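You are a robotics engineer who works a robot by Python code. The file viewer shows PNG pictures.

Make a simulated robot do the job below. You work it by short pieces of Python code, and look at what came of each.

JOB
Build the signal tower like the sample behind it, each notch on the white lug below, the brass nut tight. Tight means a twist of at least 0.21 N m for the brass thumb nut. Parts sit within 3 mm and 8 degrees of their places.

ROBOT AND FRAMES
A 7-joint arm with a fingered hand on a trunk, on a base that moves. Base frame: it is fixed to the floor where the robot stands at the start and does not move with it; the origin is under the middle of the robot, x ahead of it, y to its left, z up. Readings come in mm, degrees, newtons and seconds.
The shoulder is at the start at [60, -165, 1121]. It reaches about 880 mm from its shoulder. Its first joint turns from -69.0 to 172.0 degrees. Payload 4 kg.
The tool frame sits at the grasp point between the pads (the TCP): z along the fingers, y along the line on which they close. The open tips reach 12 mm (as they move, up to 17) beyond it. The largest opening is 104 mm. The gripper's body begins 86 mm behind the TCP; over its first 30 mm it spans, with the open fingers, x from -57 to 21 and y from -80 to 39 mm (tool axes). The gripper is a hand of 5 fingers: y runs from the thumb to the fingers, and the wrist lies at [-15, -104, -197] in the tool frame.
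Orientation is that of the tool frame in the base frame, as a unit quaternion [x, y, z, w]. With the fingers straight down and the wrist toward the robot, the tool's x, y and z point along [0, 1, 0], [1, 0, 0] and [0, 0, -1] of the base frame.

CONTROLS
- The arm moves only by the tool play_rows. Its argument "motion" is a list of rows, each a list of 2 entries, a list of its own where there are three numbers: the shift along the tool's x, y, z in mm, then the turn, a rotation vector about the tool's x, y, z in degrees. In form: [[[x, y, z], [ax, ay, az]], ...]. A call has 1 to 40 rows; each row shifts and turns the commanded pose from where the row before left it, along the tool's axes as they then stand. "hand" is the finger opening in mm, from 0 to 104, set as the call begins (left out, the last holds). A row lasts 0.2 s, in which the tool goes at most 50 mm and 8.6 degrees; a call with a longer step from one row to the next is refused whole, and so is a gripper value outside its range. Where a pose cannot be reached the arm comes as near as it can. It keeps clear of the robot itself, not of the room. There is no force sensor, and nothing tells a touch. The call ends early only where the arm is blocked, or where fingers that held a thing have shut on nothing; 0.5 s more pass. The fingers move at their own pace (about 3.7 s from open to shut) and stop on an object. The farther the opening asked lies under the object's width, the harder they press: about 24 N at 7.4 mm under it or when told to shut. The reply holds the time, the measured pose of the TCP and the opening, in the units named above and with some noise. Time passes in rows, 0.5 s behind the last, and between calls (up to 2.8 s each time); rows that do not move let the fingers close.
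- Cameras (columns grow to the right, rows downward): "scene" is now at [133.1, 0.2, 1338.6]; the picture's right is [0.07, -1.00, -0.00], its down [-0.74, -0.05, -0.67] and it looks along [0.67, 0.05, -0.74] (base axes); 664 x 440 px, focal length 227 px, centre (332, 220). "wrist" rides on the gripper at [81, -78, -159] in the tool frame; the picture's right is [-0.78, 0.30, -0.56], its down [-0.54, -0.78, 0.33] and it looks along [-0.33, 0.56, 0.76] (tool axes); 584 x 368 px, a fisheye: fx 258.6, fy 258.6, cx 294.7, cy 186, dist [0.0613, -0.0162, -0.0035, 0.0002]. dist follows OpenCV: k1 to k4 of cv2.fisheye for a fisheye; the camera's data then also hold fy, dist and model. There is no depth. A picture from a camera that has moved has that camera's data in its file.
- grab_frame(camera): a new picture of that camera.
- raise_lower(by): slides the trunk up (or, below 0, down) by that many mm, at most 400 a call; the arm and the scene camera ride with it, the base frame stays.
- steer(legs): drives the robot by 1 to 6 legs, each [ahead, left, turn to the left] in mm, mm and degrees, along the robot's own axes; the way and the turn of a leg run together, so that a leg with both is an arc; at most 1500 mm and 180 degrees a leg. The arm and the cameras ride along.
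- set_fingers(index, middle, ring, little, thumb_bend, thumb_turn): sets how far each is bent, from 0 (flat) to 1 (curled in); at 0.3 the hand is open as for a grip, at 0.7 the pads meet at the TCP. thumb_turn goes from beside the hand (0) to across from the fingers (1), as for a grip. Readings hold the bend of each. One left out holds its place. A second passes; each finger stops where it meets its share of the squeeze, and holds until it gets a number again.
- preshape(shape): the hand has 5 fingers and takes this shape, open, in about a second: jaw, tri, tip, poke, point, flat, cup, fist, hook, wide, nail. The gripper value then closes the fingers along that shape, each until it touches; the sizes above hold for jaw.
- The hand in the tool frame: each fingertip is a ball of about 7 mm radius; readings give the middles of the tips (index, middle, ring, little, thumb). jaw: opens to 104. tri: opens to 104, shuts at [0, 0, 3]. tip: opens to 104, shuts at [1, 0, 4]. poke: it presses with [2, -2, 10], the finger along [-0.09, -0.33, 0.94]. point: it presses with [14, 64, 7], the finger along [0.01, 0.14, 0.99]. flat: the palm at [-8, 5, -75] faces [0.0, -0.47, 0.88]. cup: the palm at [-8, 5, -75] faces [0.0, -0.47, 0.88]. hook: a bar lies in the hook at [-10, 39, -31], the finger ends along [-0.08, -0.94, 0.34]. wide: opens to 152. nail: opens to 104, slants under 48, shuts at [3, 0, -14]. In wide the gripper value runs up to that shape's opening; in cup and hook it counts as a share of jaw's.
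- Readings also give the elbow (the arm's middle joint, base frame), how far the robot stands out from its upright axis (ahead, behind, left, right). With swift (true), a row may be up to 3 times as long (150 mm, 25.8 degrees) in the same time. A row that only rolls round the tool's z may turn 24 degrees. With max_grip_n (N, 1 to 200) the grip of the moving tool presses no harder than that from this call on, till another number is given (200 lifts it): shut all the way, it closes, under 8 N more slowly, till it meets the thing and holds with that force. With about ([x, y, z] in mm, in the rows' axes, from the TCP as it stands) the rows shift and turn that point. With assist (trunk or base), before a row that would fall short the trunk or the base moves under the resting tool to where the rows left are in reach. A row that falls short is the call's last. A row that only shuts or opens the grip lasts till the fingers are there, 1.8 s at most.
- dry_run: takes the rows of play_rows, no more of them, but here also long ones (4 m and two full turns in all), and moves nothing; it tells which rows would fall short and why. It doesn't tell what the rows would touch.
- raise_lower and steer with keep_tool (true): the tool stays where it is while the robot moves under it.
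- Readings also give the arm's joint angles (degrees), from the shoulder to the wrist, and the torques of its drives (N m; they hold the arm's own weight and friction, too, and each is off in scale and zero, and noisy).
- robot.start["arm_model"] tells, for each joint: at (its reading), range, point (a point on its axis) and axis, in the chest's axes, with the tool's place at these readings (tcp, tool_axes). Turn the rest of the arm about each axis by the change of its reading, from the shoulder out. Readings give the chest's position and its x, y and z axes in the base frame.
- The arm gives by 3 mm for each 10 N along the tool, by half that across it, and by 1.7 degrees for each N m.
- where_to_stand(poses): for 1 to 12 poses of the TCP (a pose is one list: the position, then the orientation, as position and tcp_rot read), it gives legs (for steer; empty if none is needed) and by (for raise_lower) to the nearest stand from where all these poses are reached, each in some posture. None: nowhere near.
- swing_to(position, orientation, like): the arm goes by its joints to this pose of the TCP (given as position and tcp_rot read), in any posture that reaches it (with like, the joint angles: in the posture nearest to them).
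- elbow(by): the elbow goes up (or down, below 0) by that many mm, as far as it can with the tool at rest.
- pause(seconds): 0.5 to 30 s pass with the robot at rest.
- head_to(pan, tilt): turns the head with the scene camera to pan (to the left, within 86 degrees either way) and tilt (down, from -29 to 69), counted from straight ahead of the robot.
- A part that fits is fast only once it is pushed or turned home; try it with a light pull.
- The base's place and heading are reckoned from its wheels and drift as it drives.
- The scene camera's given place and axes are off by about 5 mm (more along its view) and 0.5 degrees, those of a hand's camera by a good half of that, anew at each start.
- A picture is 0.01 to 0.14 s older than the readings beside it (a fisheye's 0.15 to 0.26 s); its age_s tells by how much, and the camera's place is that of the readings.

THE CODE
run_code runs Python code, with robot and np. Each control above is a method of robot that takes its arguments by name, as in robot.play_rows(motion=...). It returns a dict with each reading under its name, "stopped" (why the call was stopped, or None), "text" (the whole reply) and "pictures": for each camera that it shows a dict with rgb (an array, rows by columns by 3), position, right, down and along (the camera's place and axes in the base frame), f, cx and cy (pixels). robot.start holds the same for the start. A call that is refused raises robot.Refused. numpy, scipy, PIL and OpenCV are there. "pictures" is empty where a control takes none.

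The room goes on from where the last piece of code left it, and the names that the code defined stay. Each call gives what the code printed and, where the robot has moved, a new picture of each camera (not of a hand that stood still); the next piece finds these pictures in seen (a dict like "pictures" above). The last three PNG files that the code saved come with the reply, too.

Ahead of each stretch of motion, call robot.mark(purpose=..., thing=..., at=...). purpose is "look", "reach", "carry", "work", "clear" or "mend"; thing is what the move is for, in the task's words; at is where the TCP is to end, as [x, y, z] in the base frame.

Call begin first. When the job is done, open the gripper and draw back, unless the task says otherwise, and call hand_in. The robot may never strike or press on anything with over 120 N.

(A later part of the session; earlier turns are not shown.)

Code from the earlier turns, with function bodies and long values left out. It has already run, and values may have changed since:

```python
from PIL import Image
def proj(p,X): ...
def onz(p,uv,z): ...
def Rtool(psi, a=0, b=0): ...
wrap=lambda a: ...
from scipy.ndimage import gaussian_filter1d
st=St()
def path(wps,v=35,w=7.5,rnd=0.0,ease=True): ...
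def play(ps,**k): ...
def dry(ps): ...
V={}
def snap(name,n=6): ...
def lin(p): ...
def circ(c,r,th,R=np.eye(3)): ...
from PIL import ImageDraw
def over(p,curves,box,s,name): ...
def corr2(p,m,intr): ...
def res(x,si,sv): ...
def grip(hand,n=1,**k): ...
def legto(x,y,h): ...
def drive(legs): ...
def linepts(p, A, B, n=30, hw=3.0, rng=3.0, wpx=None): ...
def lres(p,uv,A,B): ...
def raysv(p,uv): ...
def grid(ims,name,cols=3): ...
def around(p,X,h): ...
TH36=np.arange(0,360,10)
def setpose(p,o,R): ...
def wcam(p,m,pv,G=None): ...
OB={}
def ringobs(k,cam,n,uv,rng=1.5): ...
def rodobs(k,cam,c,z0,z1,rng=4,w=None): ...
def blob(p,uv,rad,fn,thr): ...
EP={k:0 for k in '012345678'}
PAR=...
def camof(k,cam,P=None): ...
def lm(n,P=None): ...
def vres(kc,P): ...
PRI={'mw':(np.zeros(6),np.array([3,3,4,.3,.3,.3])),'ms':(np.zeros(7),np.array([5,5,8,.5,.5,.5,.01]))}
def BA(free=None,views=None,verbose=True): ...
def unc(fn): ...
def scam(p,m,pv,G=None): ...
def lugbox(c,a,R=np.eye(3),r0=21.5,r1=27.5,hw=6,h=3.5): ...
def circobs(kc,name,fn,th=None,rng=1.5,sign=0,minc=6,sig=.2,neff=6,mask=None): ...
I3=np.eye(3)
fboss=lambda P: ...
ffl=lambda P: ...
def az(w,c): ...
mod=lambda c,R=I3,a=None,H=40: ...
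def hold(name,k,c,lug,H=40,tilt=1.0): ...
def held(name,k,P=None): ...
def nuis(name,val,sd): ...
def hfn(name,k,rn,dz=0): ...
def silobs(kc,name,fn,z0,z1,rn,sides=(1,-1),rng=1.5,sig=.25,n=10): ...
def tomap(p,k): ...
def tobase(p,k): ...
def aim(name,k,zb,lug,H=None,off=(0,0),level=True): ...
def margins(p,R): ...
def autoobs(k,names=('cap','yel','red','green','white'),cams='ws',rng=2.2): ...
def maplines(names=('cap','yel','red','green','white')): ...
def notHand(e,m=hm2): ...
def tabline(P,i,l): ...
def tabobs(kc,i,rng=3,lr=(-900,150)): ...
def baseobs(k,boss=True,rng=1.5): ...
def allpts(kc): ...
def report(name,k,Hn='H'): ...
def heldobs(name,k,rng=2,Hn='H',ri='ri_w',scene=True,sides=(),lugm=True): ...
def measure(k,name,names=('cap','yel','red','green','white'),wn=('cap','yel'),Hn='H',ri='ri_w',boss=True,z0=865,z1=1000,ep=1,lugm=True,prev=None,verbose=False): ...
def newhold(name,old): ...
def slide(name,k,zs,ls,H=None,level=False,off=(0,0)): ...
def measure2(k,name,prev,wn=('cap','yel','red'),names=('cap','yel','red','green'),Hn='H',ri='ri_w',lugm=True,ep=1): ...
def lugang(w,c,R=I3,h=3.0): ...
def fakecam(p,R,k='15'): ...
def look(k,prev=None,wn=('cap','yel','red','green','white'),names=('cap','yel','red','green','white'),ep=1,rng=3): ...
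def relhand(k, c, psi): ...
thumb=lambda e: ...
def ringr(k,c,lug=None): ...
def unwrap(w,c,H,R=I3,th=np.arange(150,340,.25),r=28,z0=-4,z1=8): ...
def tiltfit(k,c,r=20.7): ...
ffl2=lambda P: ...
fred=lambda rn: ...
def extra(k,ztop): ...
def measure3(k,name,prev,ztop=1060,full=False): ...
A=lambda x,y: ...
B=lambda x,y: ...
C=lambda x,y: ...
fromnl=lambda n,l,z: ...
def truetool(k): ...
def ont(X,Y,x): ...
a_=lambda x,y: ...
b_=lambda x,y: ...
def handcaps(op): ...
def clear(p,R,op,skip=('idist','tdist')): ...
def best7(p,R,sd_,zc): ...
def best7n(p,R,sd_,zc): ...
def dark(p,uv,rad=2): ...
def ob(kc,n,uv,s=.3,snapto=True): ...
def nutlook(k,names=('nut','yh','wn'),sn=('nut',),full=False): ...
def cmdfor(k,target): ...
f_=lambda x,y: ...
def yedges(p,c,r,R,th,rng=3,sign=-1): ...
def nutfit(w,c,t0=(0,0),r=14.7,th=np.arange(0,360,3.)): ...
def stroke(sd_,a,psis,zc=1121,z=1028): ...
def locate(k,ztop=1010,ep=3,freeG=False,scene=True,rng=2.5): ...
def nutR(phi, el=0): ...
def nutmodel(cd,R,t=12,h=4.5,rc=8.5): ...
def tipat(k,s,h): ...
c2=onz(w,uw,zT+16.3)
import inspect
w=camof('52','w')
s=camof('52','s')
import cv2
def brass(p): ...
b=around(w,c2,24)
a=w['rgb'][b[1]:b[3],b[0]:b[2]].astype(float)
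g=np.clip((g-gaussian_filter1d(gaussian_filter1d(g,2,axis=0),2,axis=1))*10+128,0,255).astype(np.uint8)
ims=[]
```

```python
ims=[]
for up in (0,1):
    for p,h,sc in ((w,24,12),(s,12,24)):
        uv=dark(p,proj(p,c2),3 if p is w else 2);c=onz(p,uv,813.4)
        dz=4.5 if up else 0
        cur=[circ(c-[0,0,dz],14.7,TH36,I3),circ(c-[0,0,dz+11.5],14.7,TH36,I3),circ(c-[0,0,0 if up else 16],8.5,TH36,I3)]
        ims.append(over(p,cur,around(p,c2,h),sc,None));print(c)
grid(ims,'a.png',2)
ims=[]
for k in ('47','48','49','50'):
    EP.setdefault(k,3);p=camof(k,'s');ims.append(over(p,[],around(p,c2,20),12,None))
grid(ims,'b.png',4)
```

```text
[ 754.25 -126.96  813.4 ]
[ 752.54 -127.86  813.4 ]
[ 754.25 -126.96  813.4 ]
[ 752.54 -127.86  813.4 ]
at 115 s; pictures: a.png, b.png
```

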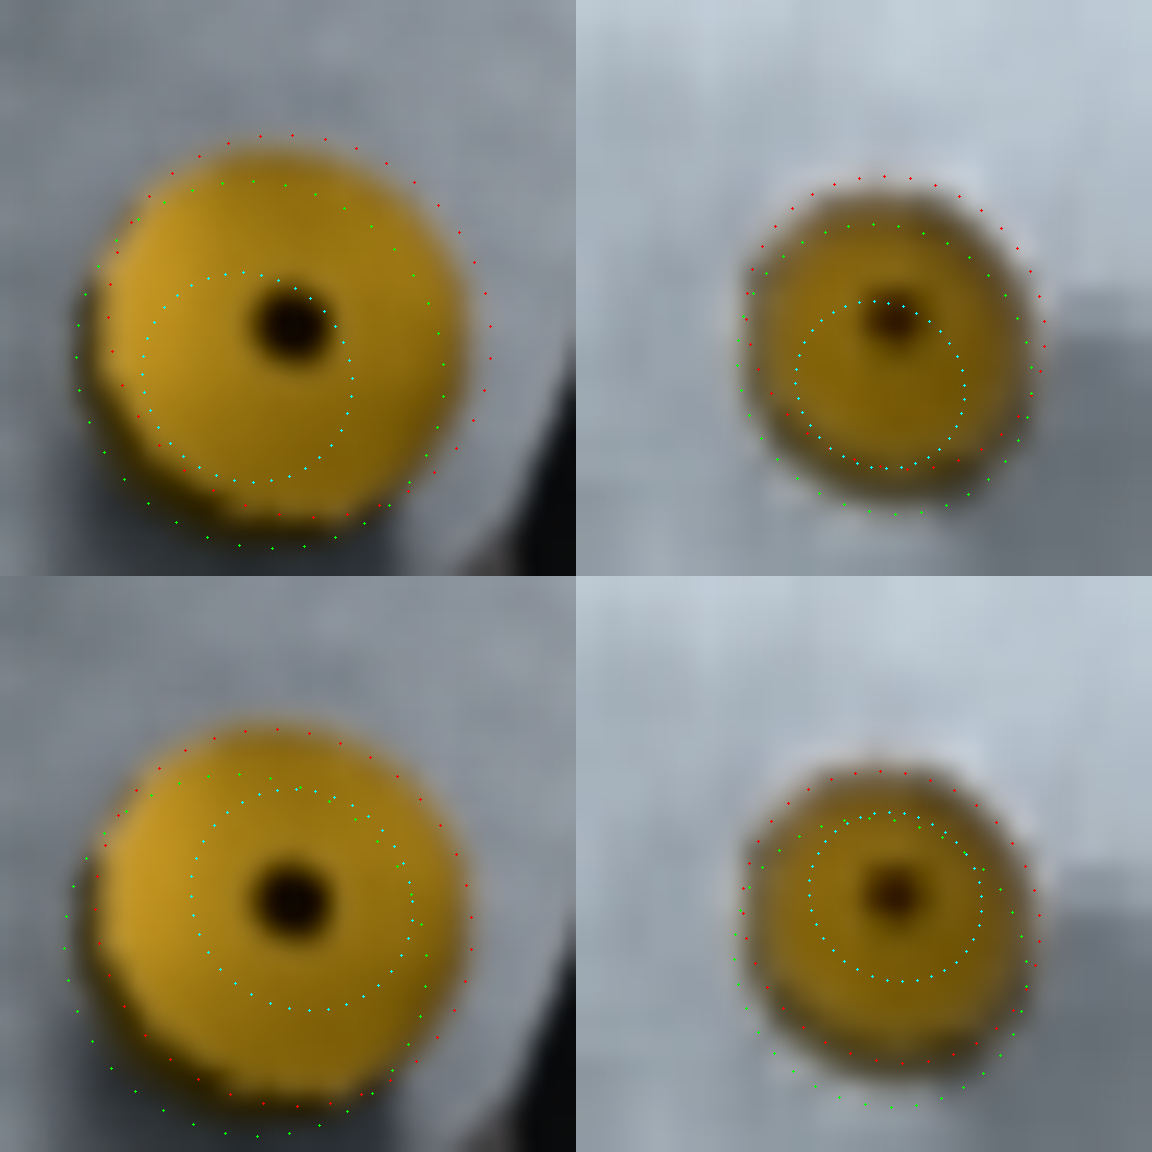

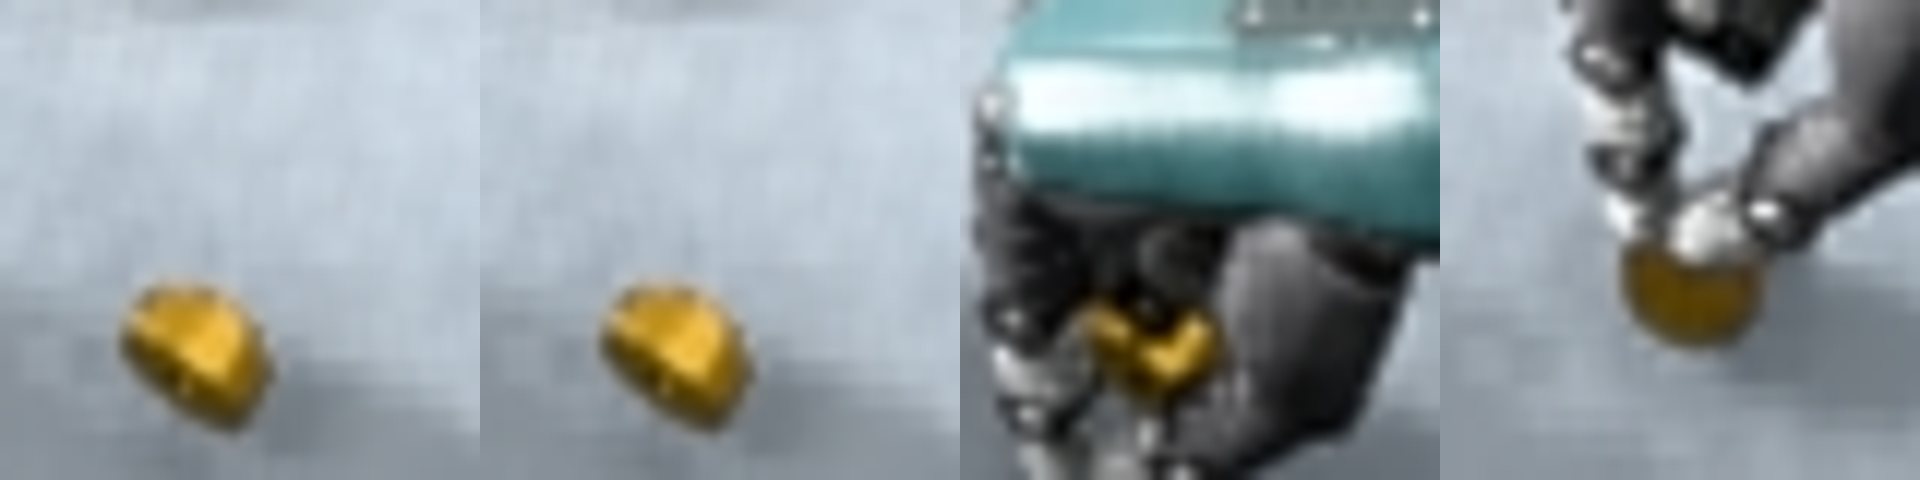

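```python
ims=[]
for k,uv0 in (('41',(224,248)),('42',(248,223)),('45',(298,229)),('52',(287,250))):
    p=camof(k,'w') if k=='52' else V[k]['w'];uv=dark(p,np.array(uv0),3)
    z=813.4 if k!='45' else V[k]['r']['position'][2]+4
    c=onz(p,uv,z);d=c-p['position'];print(k,uv,c,np.linalg.norm(d),np.degrees(np.arccos(-d[2]/np.linalg.norm(d))))
    cur=[circ(c,14.7,TH36,I3),circ(c-[0,0,11.5],14.7,TH36,I3),circ(c-[0,0,16],8.5,TH36,I3)]
    ims.append(over(p,cur,around(p,c,27),11,None))
grid(ims,'a.png',2)
ims=[]
for k in V:
    if EP.get(k) is None: continue
    try: p=camof(k,'w')
    except Exception: continue
    X=PAR['sn'];uv=proj(p,X);d=np.linalg.norm(X-p['position'])
    if 20<uv[0]<564 and 20<uv[1]<348 and d<420:
        im=over(p,[],around(p,X,20),8,None);ImageDraw.Draw(im).text((5,5),k+' %d'%d,fill='red');ims.append(im)
print(len(ims));grid(ims[:20],'b.png',5)
```

```text
41 [223.41 247.72] [470.7  447.26 813.4 ] 307.5038686995268 33.304749988651395
42 [246.92 223.66] [471.78 448.44 813.4 ] 216.04919535187616 35.44927779334172
45 [300.81 228.62] [427.14 410.27 820.8 ] 189.88724337814622 29.664685412251515
52 [287.78 249.45] [ 754.25 -126.96  813.4 ] 232.39019418940632 22.109348341367692
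17
at 115 s; pictures: a.png, b.png
```

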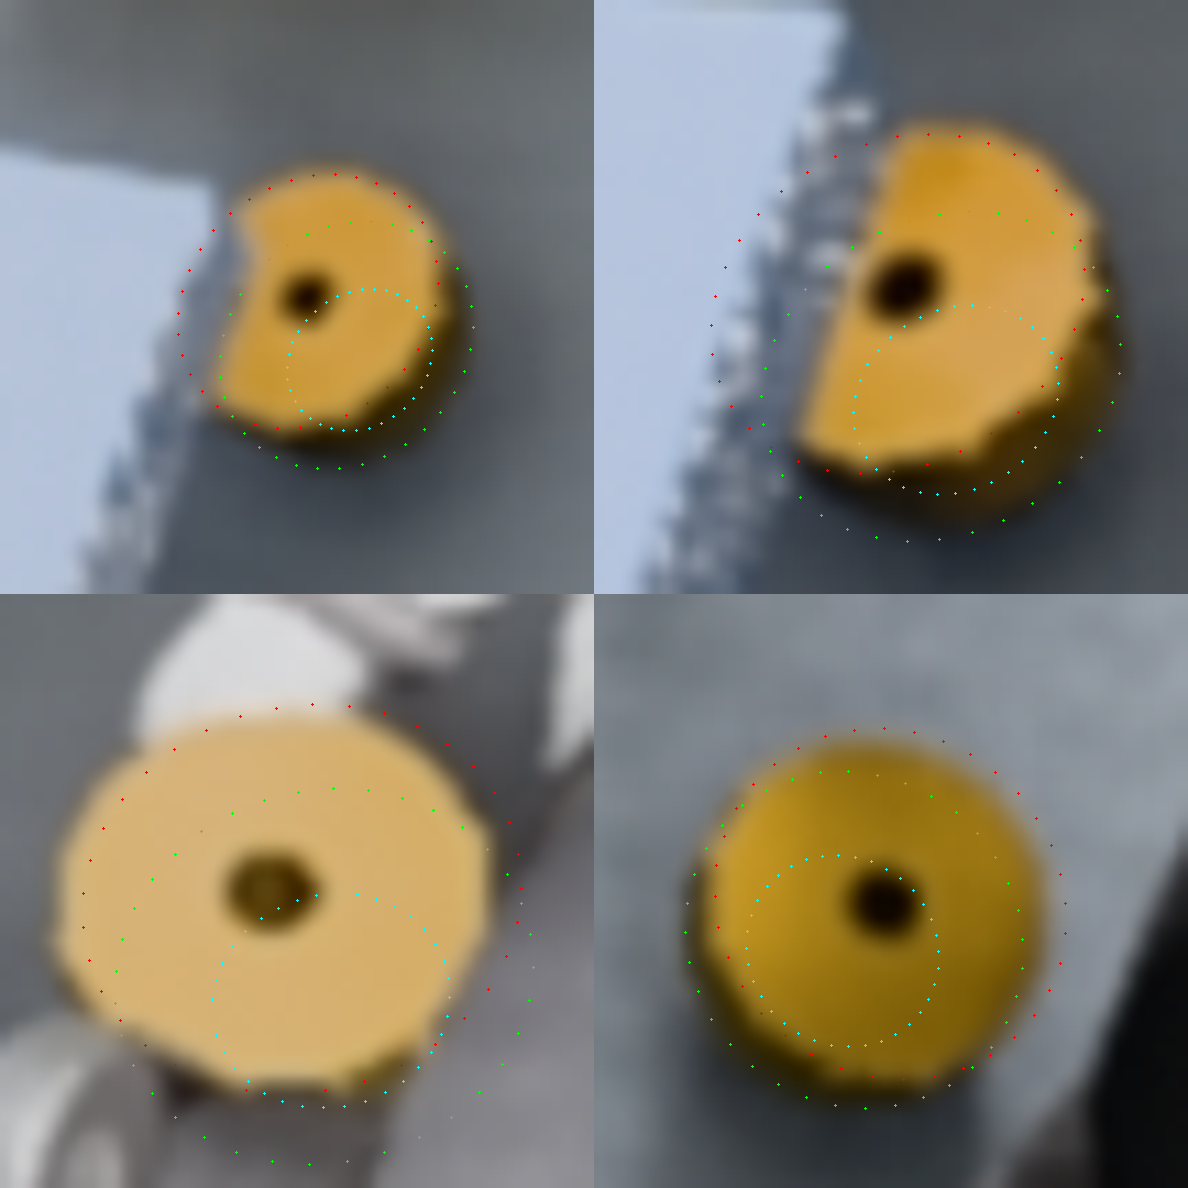

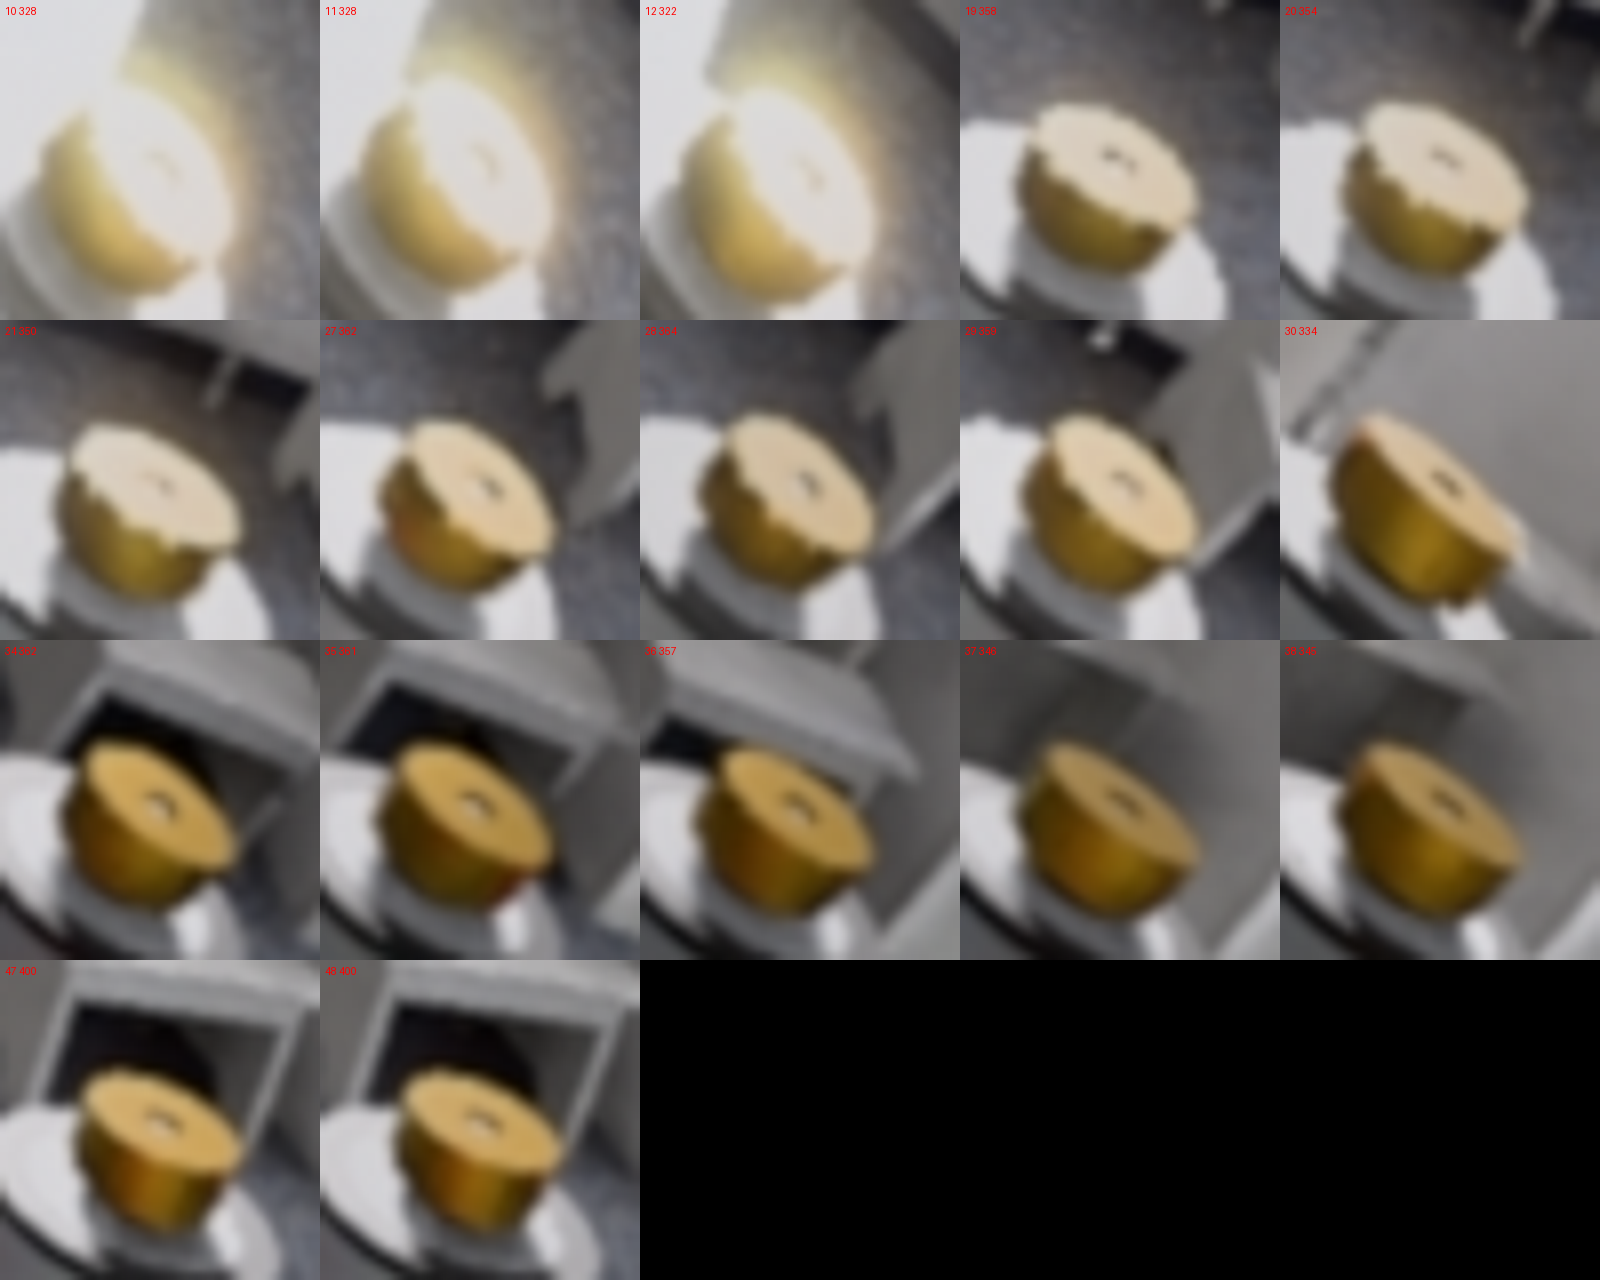

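```python
from scipy.ndimage import map_coordinates
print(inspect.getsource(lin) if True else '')
for k in ('51','52'):
  for cam in 'ws':
    p=camof(k,cam);uv=dark(p,proj(p,c2),3 if cam=='w' else 2);c=onz(p,uv,813.4);L=lin(p)
    d=c-p['position'];a0=np.degrees(np.arctan2(d[1],d[0]));out=[]
    for da in range(-120,121,20):
        t=np.radians(a0+da);rr=np.linspace(9,20,111) if cam=='w' else np.linspace(7,22,111);P=c+np.c_[rr*np.cos(t),rr*np.sin(t),0*rr];u=proj(p,P)
        b=map_coordinates(L[...,2],[u[:,1],u[:,0]],order=3);m=(b[:8].mean()+b[-8:].mean())/2;i=np.argmax(b>m);out.append(rr[i])
    print(k,cam,np.round(out,1))
p=camof('52','w');L=lin(p);b=around(p,c2,24);a=L[b[1]:b[3],b[0]:b[2]]
g=a[...,1]/a[...,0];ims=[Image.fromarray(np.clip((g-.4)/.3*255,0,255).astype(np.uint8)).resize((576,576),Image.BICUBIC).convert('RGB'),Image.fromarray(np.clip((a[...,0]-.15)/.45*255,0,255).astype(np.uint8)).resize((576,576),Image.BICUBIC).convert('RGB')]
grid(ims,'a.png',2)
```

```text
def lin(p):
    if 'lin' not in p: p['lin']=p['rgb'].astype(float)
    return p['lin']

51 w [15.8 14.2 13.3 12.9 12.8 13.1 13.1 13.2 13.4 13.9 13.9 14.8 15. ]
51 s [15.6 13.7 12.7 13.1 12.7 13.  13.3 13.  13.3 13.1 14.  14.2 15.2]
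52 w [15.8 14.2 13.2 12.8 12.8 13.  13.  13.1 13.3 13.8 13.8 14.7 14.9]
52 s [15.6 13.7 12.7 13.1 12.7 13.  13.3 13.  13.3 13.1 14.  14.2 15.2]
at 115 s; pictures: a.png
```

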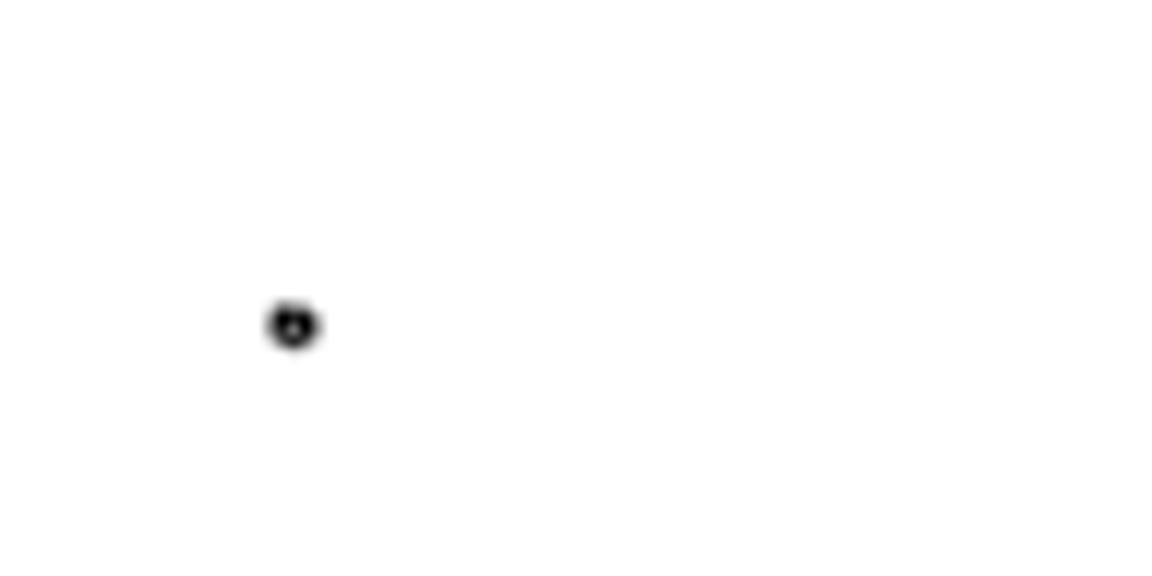

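```python
cn=np.array([753.4,-127.2,813.4]);print(truetool('52'),st.p)
tg=tobase(cn,'52');print(tg)
rb=tobase(PAR['rod'],'52');print(rb)
for psi in range(210,-70,-20):
    try: print(psi,margins(rb+[0,0,0],Rtool(psi,0)))
    except Exception as e: print(psi,e)
ps=path([(tg+[0,0,20],Rtool(160,0))],v=30,w=7.5);dry(ps)
```

```text
(array([ 745.72, -128.09,  855.17]), array([[-0.9 , -0.32, -0.3 ],
       [-0.3 ,  0.95, -0.1 ],
       [ 0.31,  0.  , -0.95]])) [ 729.55 -131.46  855.03]
[ 736.53 -130.88  813.4 ]
[ 799.62  -15.45 1025.34]
210 (14, array([ 114.,   19., -112.,   73.,  148., -101., -114.]), array([ 889., -270., 1245.]))
190 (22, array([ 107.,   27., -100.,   78.,  142.,  -93.,  -92.]), array([ 917., -303., 1209.]))
170 (30, array([102.,  34., -91.,  86., 134., -84., -71.]), array([ 934., -335., 1182.]))
150 (38, array([ 99.,  40., -86.,  94., 126., -75., -50.]), array([ 943., -367., 1167.]))
130 (41, array([106.,  44., -93., 103., 119., -62., -28.]), array([ 943., -398., 1190.]))
110 (33, array([ 123.,   44., -114.,  111.,  115.,  -46.,   -5.]), array([ 924., -418., 1255.]))
90 (27, array([ 129.,   42., -118.,  117.,   97.,  -45.,   30.]), array([ 913., -419., 1279.]))
70 (23, array([ 132.,   38., -119.,  121.,   84.,  -52.,   62.]), array([ 901., -404., 1299.]))
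50 (23, array([ 137.,   30., -124.,  121.,   83.,  -59.,   87.]), array([ 872., -376., 1336.]))
30 (26, array([ 133.,   25., -118.,  118.,   84.,  -75.,  106.]), array([ 869., -342., 1328.]))
10 (29, array([ 132.,   19., -118.,  113.,   91.,  -85.,  122.]), array([ 850., -308., 1335.]))
-10 (24, array([ 135.,   11., -123.,  105.,  103.,  -88.,  134.]), array([ 816., -279., 1352.]))
-30 (21, array([ 134.,    6., -125.,   97.,  114.,  -94.,  146.]), array([ 799., -254., 1350.]))
-50 (15, array([ 133.,    2., -130.,   88.,  125.,  -99.,  157.]), array([ 785., -235., 1345.]))
every row is in reach
fingertips at the last pose, as now bent (base frame): [[676.0, -118.0, 830.0], [682.0, -101.0, 829.0], [750.0, -109.0, 889.0], [755.0, -98.0, 895.0], [791.0, -150.0, 832.0]]
at 115 s; pictures: scene, wrist
```

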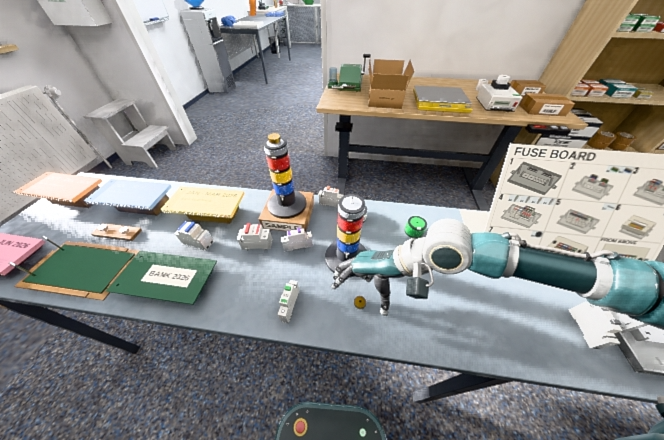

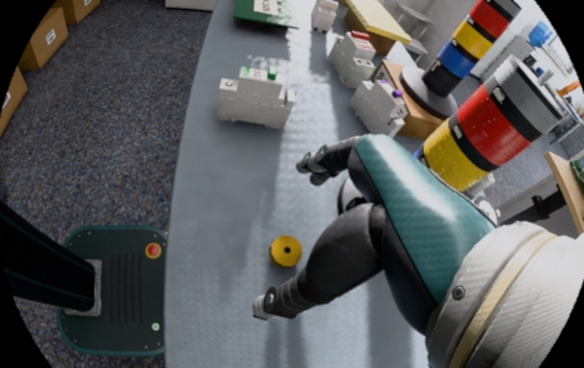

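```python
robot.mark(purpose='reach',thing='brass nut',at=list(map(float,tg-[0,0,2])))
play(ps,hand=48)
snap('53');EP['53']=3;w=camof('53','w');s=camof('53','s')
print(st.r['fingertips'],st.p)
uv=dark(w,proj(w,cn),5);c=onz(w,uv,813.4);print(c,relhand('53',c,160),truetool('53'))
grid([over(w,[circ(c,14,TH36,I3)],around(w,cn,60),6,None),over(s,[circ(cn,14,TH36,I3)],around(s,cn,30),12,None)],'a.png',2)
```

```text
t 116.8 stopped None p [ 735.2 -130.3  833.2] dp [-1.33  0.58 -0.2 ] dr [0.19 0.13 0.21] w 47.2
  q [79.6, 53.2, -94.8, 120.2, 108.3, -57.8, -56.6] tq [9.84, 0.29, 3.8, 2.21, 0.71, 0.47, 0.09] elb [950.0, -450.7, 1080.2] chest [454.4, -354.9, 1122.1] xyh [450.1, -356.5, 46.5]
[[8.5, 31.1, 4.4], [-9.0, 31.0, 3.6], [-25.1, -7.3, -55.8], [-37.0, -8.1, -61.8], [0.0, -32.1, 2.9]] [ 736.53 -130.88  833.4 ]
[ 752.77 -127.4   813.4 ] [  1.36   1.5  -17.71] (array([ 751.8 , -126.5 ,  832.56]), array([[-0.34, -0.94, -0.  ],
       [-0.94,  0.34,  0.  ],
       [-0.  ,  0.  , -1.  ]]))
at 117 s; pictures: scene, wrist, a.png
```

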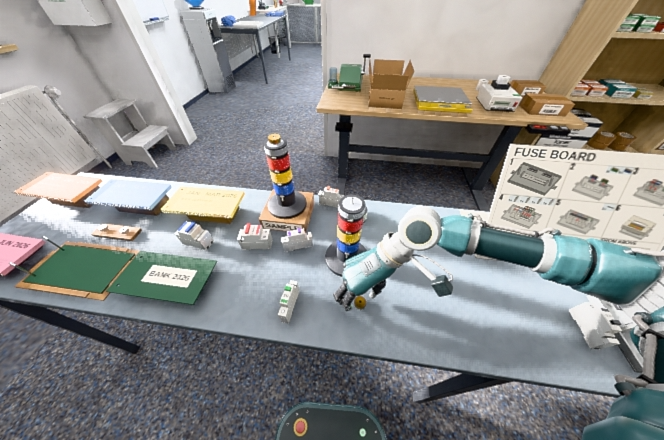

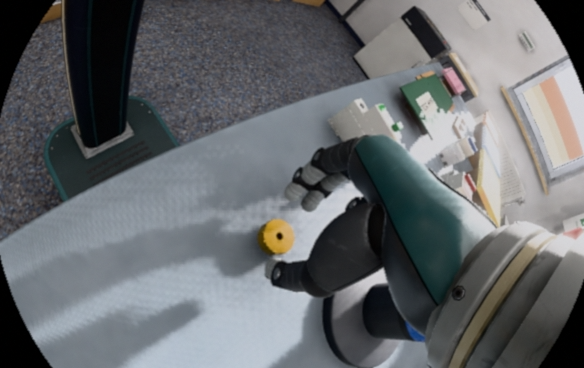

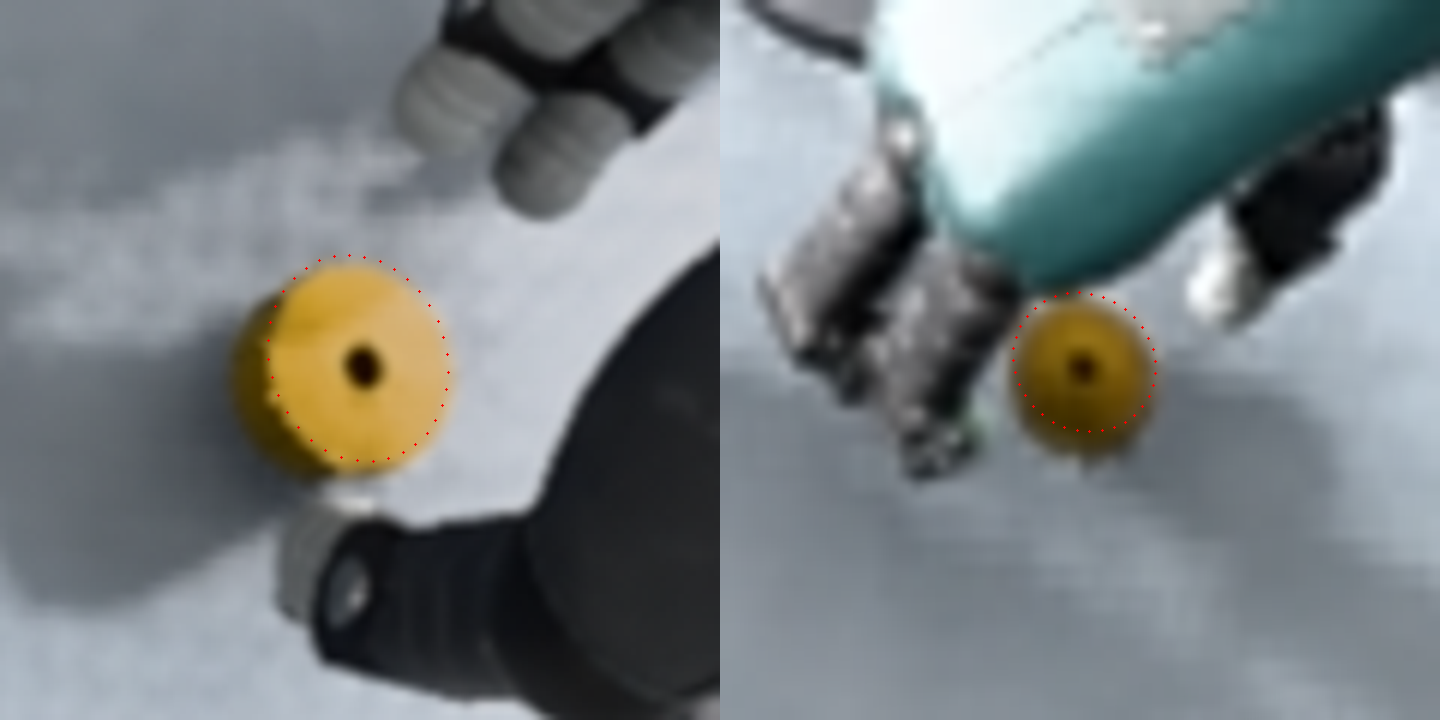

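```python
cn=np.array([752.7,-127.3,813.0])
pg=cmdfor('53',np.r_[cn[:2],811.4]);print(pg)
play(path([(pg,Rtool(160,0))],v=10))
r=grip(8,n=2,max_grip_n=16)
snap('54');EP['54']=3;w=camof('54','w');s=camof('54','s')
uv=dark(w,proj(w,cn),5);c=onz(w,uv,813.0);tp,tR=truetool('54');print(c,tR.T@(c-tp),tp)
tips=np.array(st.r['fingertips'])[[0,1,4]]@tR.T+tp
grid([over(w,[circ(c,14,TH36,I3),circ(c-[0,0,10],14,TH36,I3),tips],around(w,cn,50),7,None),over(s,[circ(cn,14,TH36,I3),tips],around(s,cn,25),14,None)],'a.png',2)
```

```text
[ 737.42 -131.69  812.24]
t 117.8 stopped None p [ 734.7 -130.8  812.4] dp [-2.72  0.89  0.16] dr [0.09 0.07 0.05] w 47.0
  q [77.2, 52.7, -95.7, 119.1, 106.2, -56.2, -57.6] tq [9.05, -0.17, 2.96, 1.89, 0.4, 0.15, -0.03] elb [949.7, -445.0, 1072.2] chest [454.2, -355.0, 1122.2] xyh [450.1, -356.5, 46.5]
t 119.3 stopped None p [ 734.9 -130.8  812.2] dp [-2.52  0.89 -0.04] dr [ 0.   -0.    0.21] w 17.5
  q [77.2, 52.7, -95.8, 119.1, 106.2, -56.3, -57.6] tq [8.54, 0.34, 3.17, 2.38, 0.77, 0.41, -0.06] elb [947.3, -448.8, 1071.5] chest [454.3, -355.0, 1122.1] xyh [450.1, -356.5, 46.5]
[[8.6, 13.5, 4.0], [-8.8, 15.3, 4.4], [-25.6, -7.3, -61.3], [-36.3, -6.8, -66.3], [-0.2, -19.0, 2.9]]
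[ 753.19 -124.54  813.  ] [-3.35 -1.18 -0.  ] [ 750.95 -127.3   812.99]
at 119 s; pictures: scene, wrist, a.png
```

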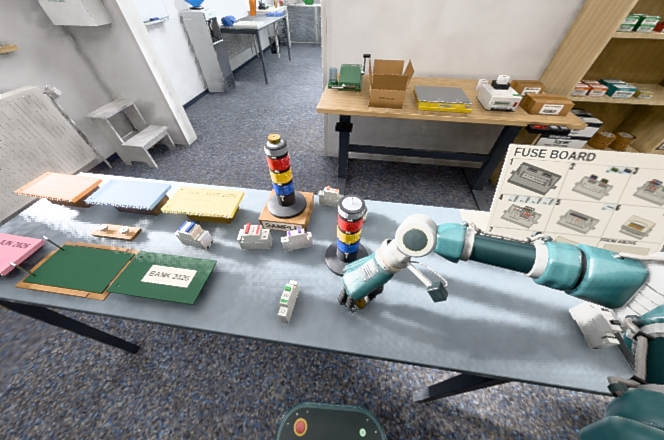

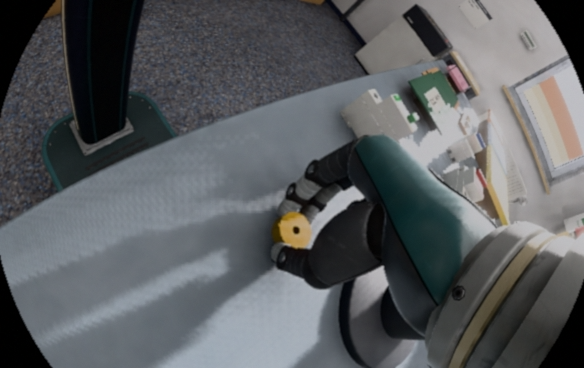

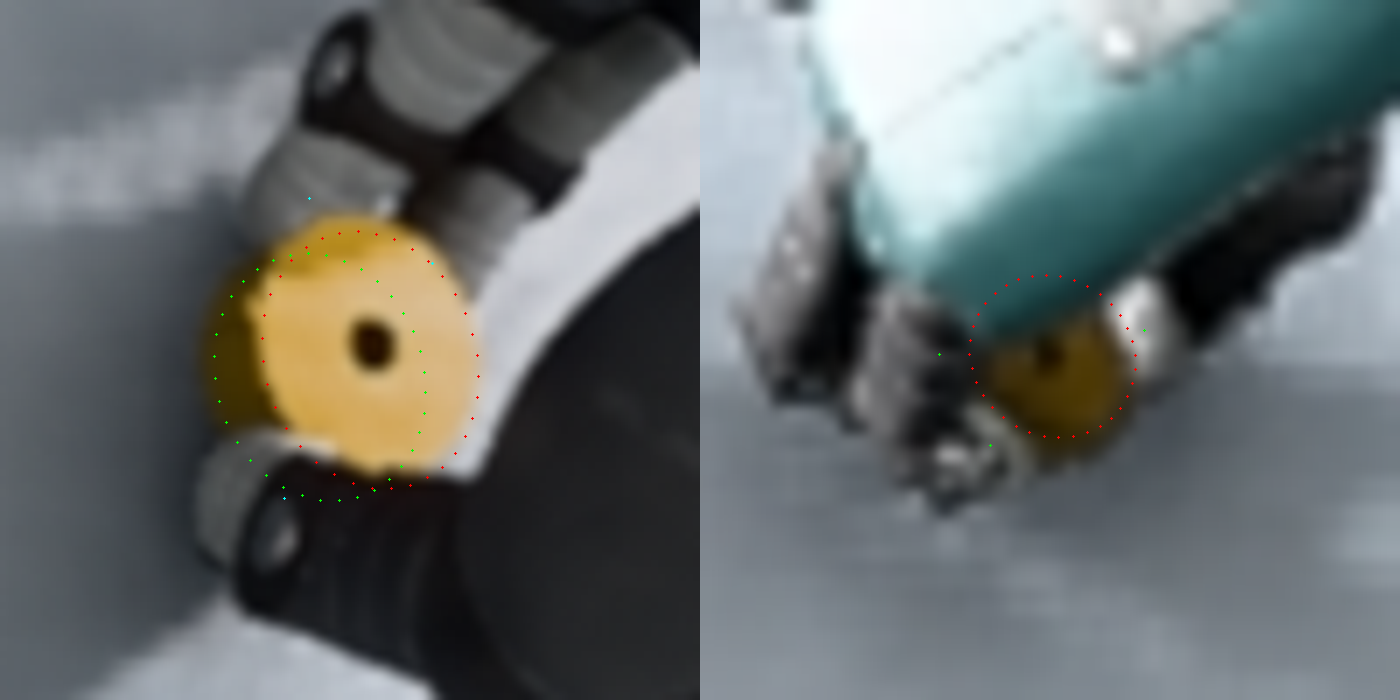

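```python
for k in ('53','54'): locate(k)
ims=[]
for k in ('53','54'):
    w=camof(k,'w');uv=dark(w,proj(w,cn),7);c=onz(w,uv,813.0);tp,tR=truetool(k);print(k,uv,c,tR.T@(c-tp),tp,'tilt',tR[:2,2]*57.3)
    s=camof(k,'s');us=dark(s,proj(s,cn),2);print(onz(s,us,813))
    tips=np.array(V[k]['r']['fingertips'])[[0,1,4]]@tR.T+tp
    ims.append(over(w,[circ(c,14,TH36,I3),circ(c-[0,0,11],14,TH36,I3),tips],around(w,cn,30),12,None))
grid(ims,'a.png',2)
w=camof('54','w');over(w,[o.e for o in OB['54','w'].values() if callable(o)]+[PAR['gb']],(0,0,584,368),2,'b.png')
```

```text
s green bad [-0.2 -0.2] 20.2 0.0 1 | 
chi2 20.0 n (134, 14)
s green bad [0. 0.] 21.0 nan 0 | 
chi2 41.6 n (147, 14)
s green bad [0. 0.] 21.0 nan 0 | 
chi2 39.8 n (146, 14)
('53', 'w') [-0.64  0.1  -0.37 -0.02  0.38  0.1   0.1 ] +- [0.53 0.54 0.28 0.12 0.09 0.12 0.15] ('rms', np.float64(0.7))
('53', 's') [-0.06  0.04  0.04 -0.01 -0.02  0.    0.  ] +- [0.54 0.55 0.6  0.05 0.06 0.09 1.  ] ('rms', np.float64(0.5))
s green bad [3.9 2.8] 19.3 0.46 14 | 
chi2 9.0 n (134, 14)
s green bad [0.7 0.8] 23.9 0.45 12 | 
chi2 11.1 n (136, 14)
s green bad [0.5 0.8] 24.1 0.46 12 | 
chi2 11.4 n (136, 14)
('54', 'w') [-0.56 -0.11  0.32  0.04  0.06  0.02 -0.2 ] +- [0.55 0.6  0.55 0.12 0.1  0.13 0.15] ('rms', np.float64(0.3))
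('54', 's') [ 0.1   0.    0.02 -0.01  0.03  0.01  0.  ] +- [0.54 0.55 0.6  0.05 0.06 0.09 1.  ] ('rms', np.float64(0.3))
53 [278.79 234.11] [ 750.41 -127.22  813.  ] [ 0.25 -0.96 19.88] [ 749.78 -126.72  832.88] tilt [-0.54  0.16]
[ 752.31 -127.73  813.  ]
54 [296.11 231.8 ] [ 752.36 -124.14  813.  ] [-3.58 -0.97  0.42] [ 750.26 -127.2   813.41] tilt [-0.08  0.35]
[ 752.74 -126.77  813.  ]
at 119 s; pictures: a.png, b.png
```

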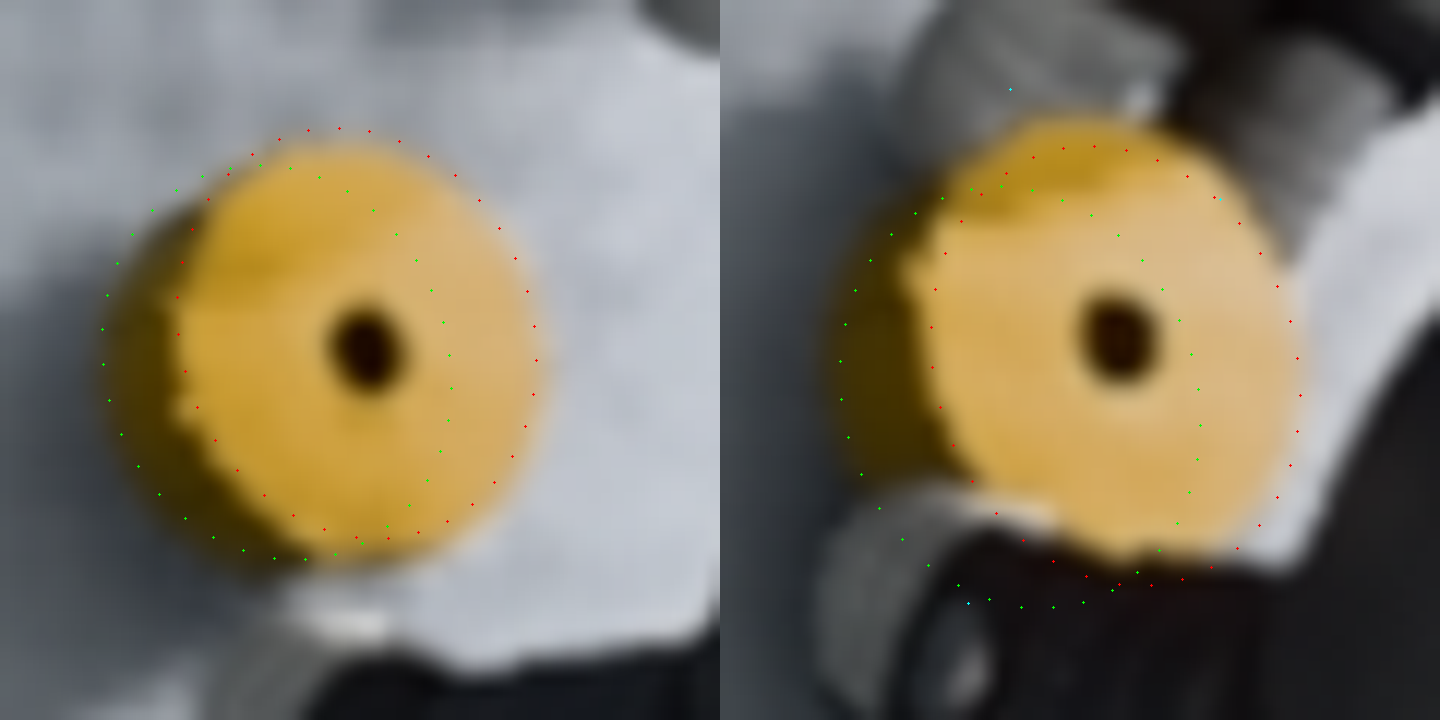

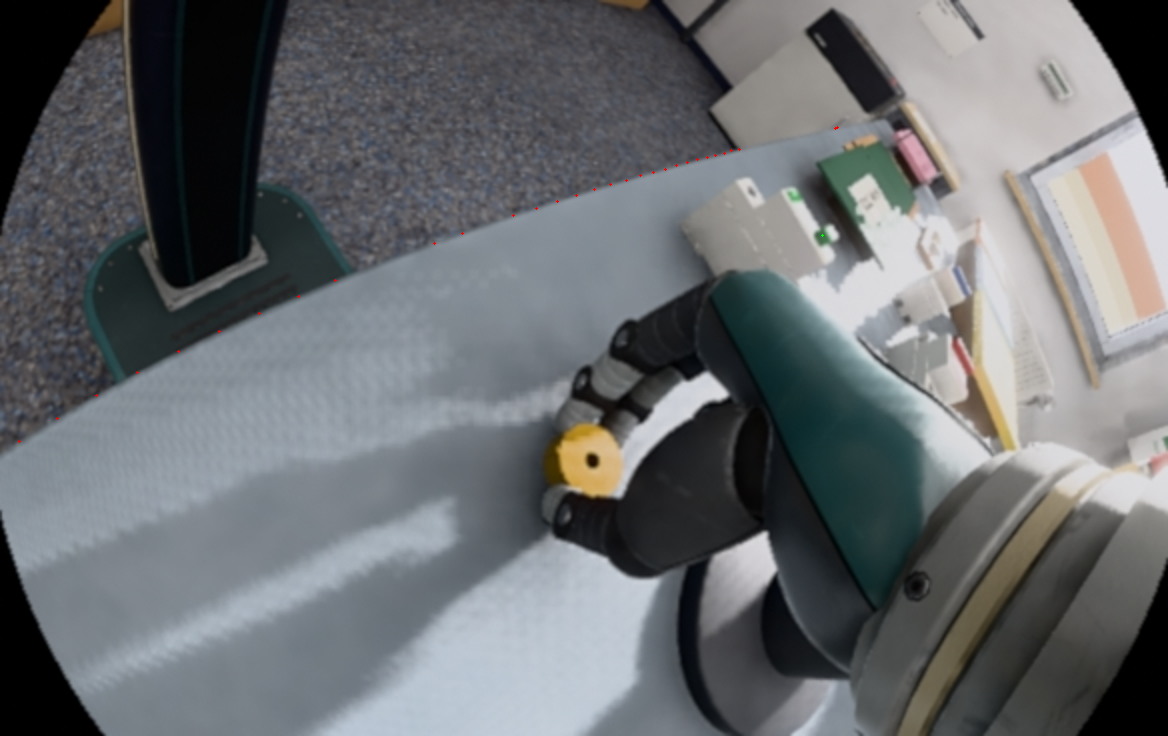

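```python
def holec(p,uv,rad=6):
    for it in range(3):
        x,y=int(round(uv[0])),int(round(uv[1]));a=lin(p)[y-rad:y+rad+1,x-rad:x+rad+1,0];Y,X=np.mgrid[y-rad:y+rad+1,x-rad:x+rad+1]
        hi=np.percentile(a,75);wt=np.clip(hi*.8-a,0,None);uv=np.array([(wt*X).sum(),(wt*Y).sum()])/wt.sum()
    return uv
res={}
ims=[]
for k in ('52','53','54'):
    w=camof(k,'w');uv=holec(w,dark(w,proj(w,cn),7));c=onz(w,uv,813.0);tp,tR=truetool(k);print(k,uv,c,tR.T@(c-tp))
    e=yedges(w,c,14.2,I3,np.arange(0,360,4.),2.5);X=np.array([onz(w,u,813.) for u in e])-c;rr=np.linalg.norm(X[:,:2],axis=1);an=wrap(np.degrees(np.arctan2(X[:,1],X[:,0]))-az(w,c))
    print([ (a,round(np.median(rr[np.abs(wrap(an-a))<16]),1)) for a in range(-180,180,30)])
    ims.append(over(w,[circ(c,14.2,TH36,I3),circ(c-[0,0,11],14.2,TH36,I3),e],around(w,c,25),12,None))
grid(ims,'a.png',3)
```

```text
52 [286.99 249.76] [ 753.9  -127.52  813.  ] [-20.66  -2.16  37.61]
[(-180, np.float64(14.7)), (-150, np.float64(14.7)), (-120, np.float64(14.6)), (-90, np.float64(13.6)), (-60, np.float64(13.3)), (-30, np.float64(13.6)), (0, np.float64(13.6)), (30, np.float64(13.6)), (60, np.float64(13.8)), (90, np.float64(14.2)), (120, np.float64(14.6)), (150, np.float64(14.8))]
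53 [279.09 235.79] [ 751.75 -126.89  813.  ] [-0.51 -2.11 19.86]
[(-180, np.float64(14.5)), (-150, np.float64(14.2)), (-120, np.float64(14.3)), (-90, np.float64(13.8)), (-60, np.float64(13.9)), (-30, np.float64(14.2)), (0, np.float64(14.3)), (30, np.float64(14.3)), (60, np.float64(14.2)), (90, np.float64(14.3)), (120, np.float64(14.4)), (150, np.float64(14.5))]
54 [295.8  229.84] [ 750.9  -124.46  813.  ] [-2.79  0.31  0.42]
[(-180, np.float64(14.6)), (-150, np.float64(13.9)), (-120, np.float64(13.6)), (-90, np.float64(14.2)), (-60, np.float64(14.2)), (-30, np.float64(14.3)), (0, np.float64(14.4)), (30, np.float64(14.7)), (60, np.float64(14.3)), (90, np.float64(14.3)), (120, np.float64(14.8)), (150, np.float64(14.9))]
at 119 s; pictures: a.png
```

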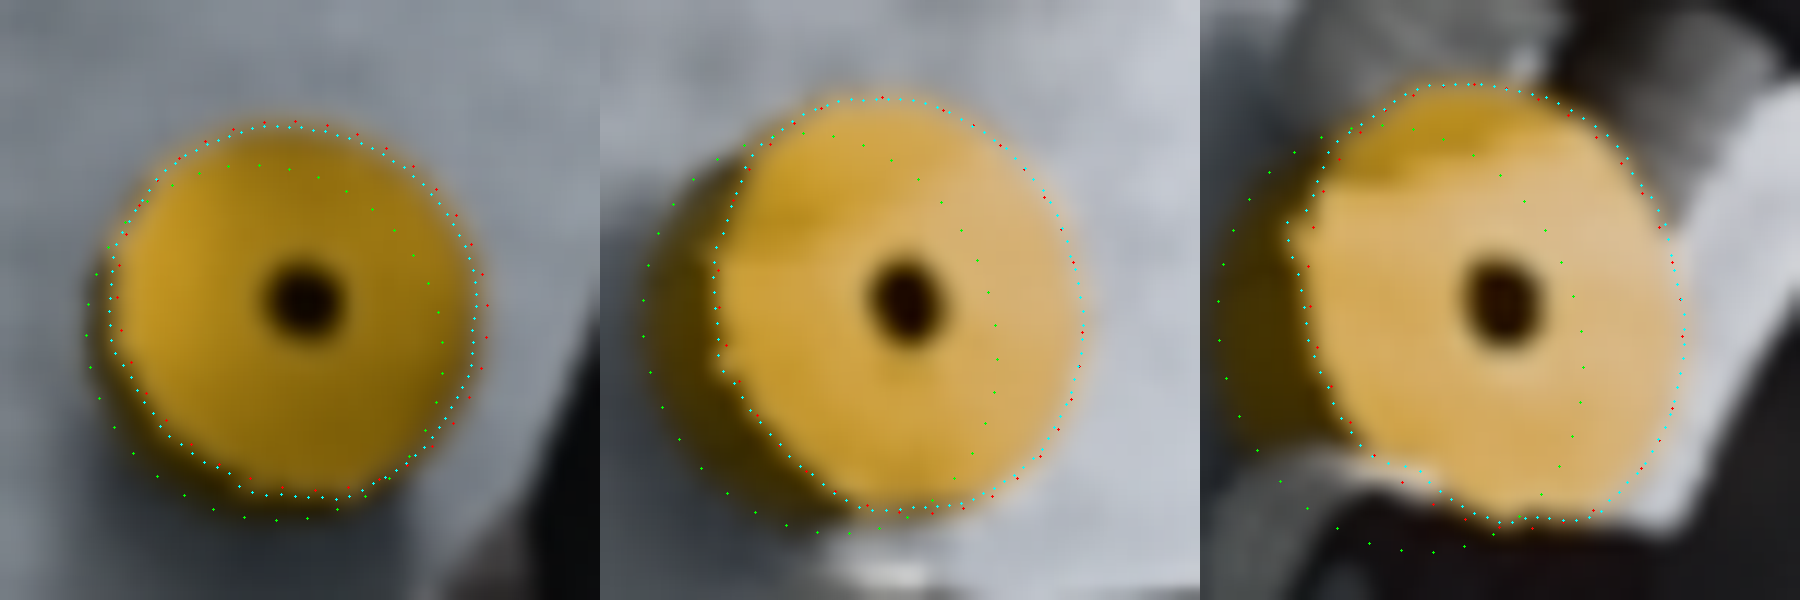

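```python
w=camof('54','w');uv=holec(w,dark(w,proj(w,cn),7));c=onz(w,uv,814.0)
hold('hn','54',c,160,H=16,tilt=3.0);PAR['Hn']=np.array([16.]);PRI['Hn']=(np.array([16.]),np.array([1.]))
PRI['hn']=(np.zeros(5),np.array([2,2,1.5,3,3.]))
p1,R1=aim('hn','54',PAR['rod'][2]+12,150,H=16,level=False);print(p1,R1)
ps=path([(st.p+[0,0,12],st.R)],v=8,ease=False)
p0=st.p.copy();st.p=ps[-1][0]
ps+=path([(np.r_[p0[:2]+[3,6],1058],Rtool(155,0)),(p1+[-6,-11,14],R1),(p1,R1)],v=28,rnd=.8);st.p=p0
print(np.round([np.r_[p,np.linalg.norm(p[:2]-rb[:2])] for p,R in ps]));dry(ps)
```

```text
[ 802.16  -18.81 1051.58] [[-0.5  -0.87 -0.  ]
 [-0.87  0.5  -0.  ]
 [ 0.   -0.   -1.  ]]
[[ 737. -132.  818.  132.]
 [ 737. -132.  824.  132.]
 [ 738. -131.  838.  131.]
 [ 738. -131.  866.  131.]
 [ 738. -130.  894.  130.]
 [ 739. -129.  922.  129.]
 [ 739. -128.  950.  128.]
 [ 739. -128.  978.  127.]
 [ 740. -127. 1006.  127.]
 [ 741. -125. 1033.  124.]
 [ 746. -116. 1052.  114.]
 [ 757.  -97. 1059.   92.]
 [ 770.  -74. 1062.   65.]
 [ 784.  -50. 1063.   38.]
 [ 797.  -29. 1057.   14.]
 [ 802.  -19. 1052.    4.]]
every row is in reach
fingertips at the last pose, as now bent (base frame): [[784.0, -19.0, 1048.0], [792.0, -3.0, 1048.0], [819.0, 0.0, 1113.0], [826.0, 9.0, 1119.0], [817.0, -28.0, 1049.0]]
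at 119 s; pictures: scene, wrist
```

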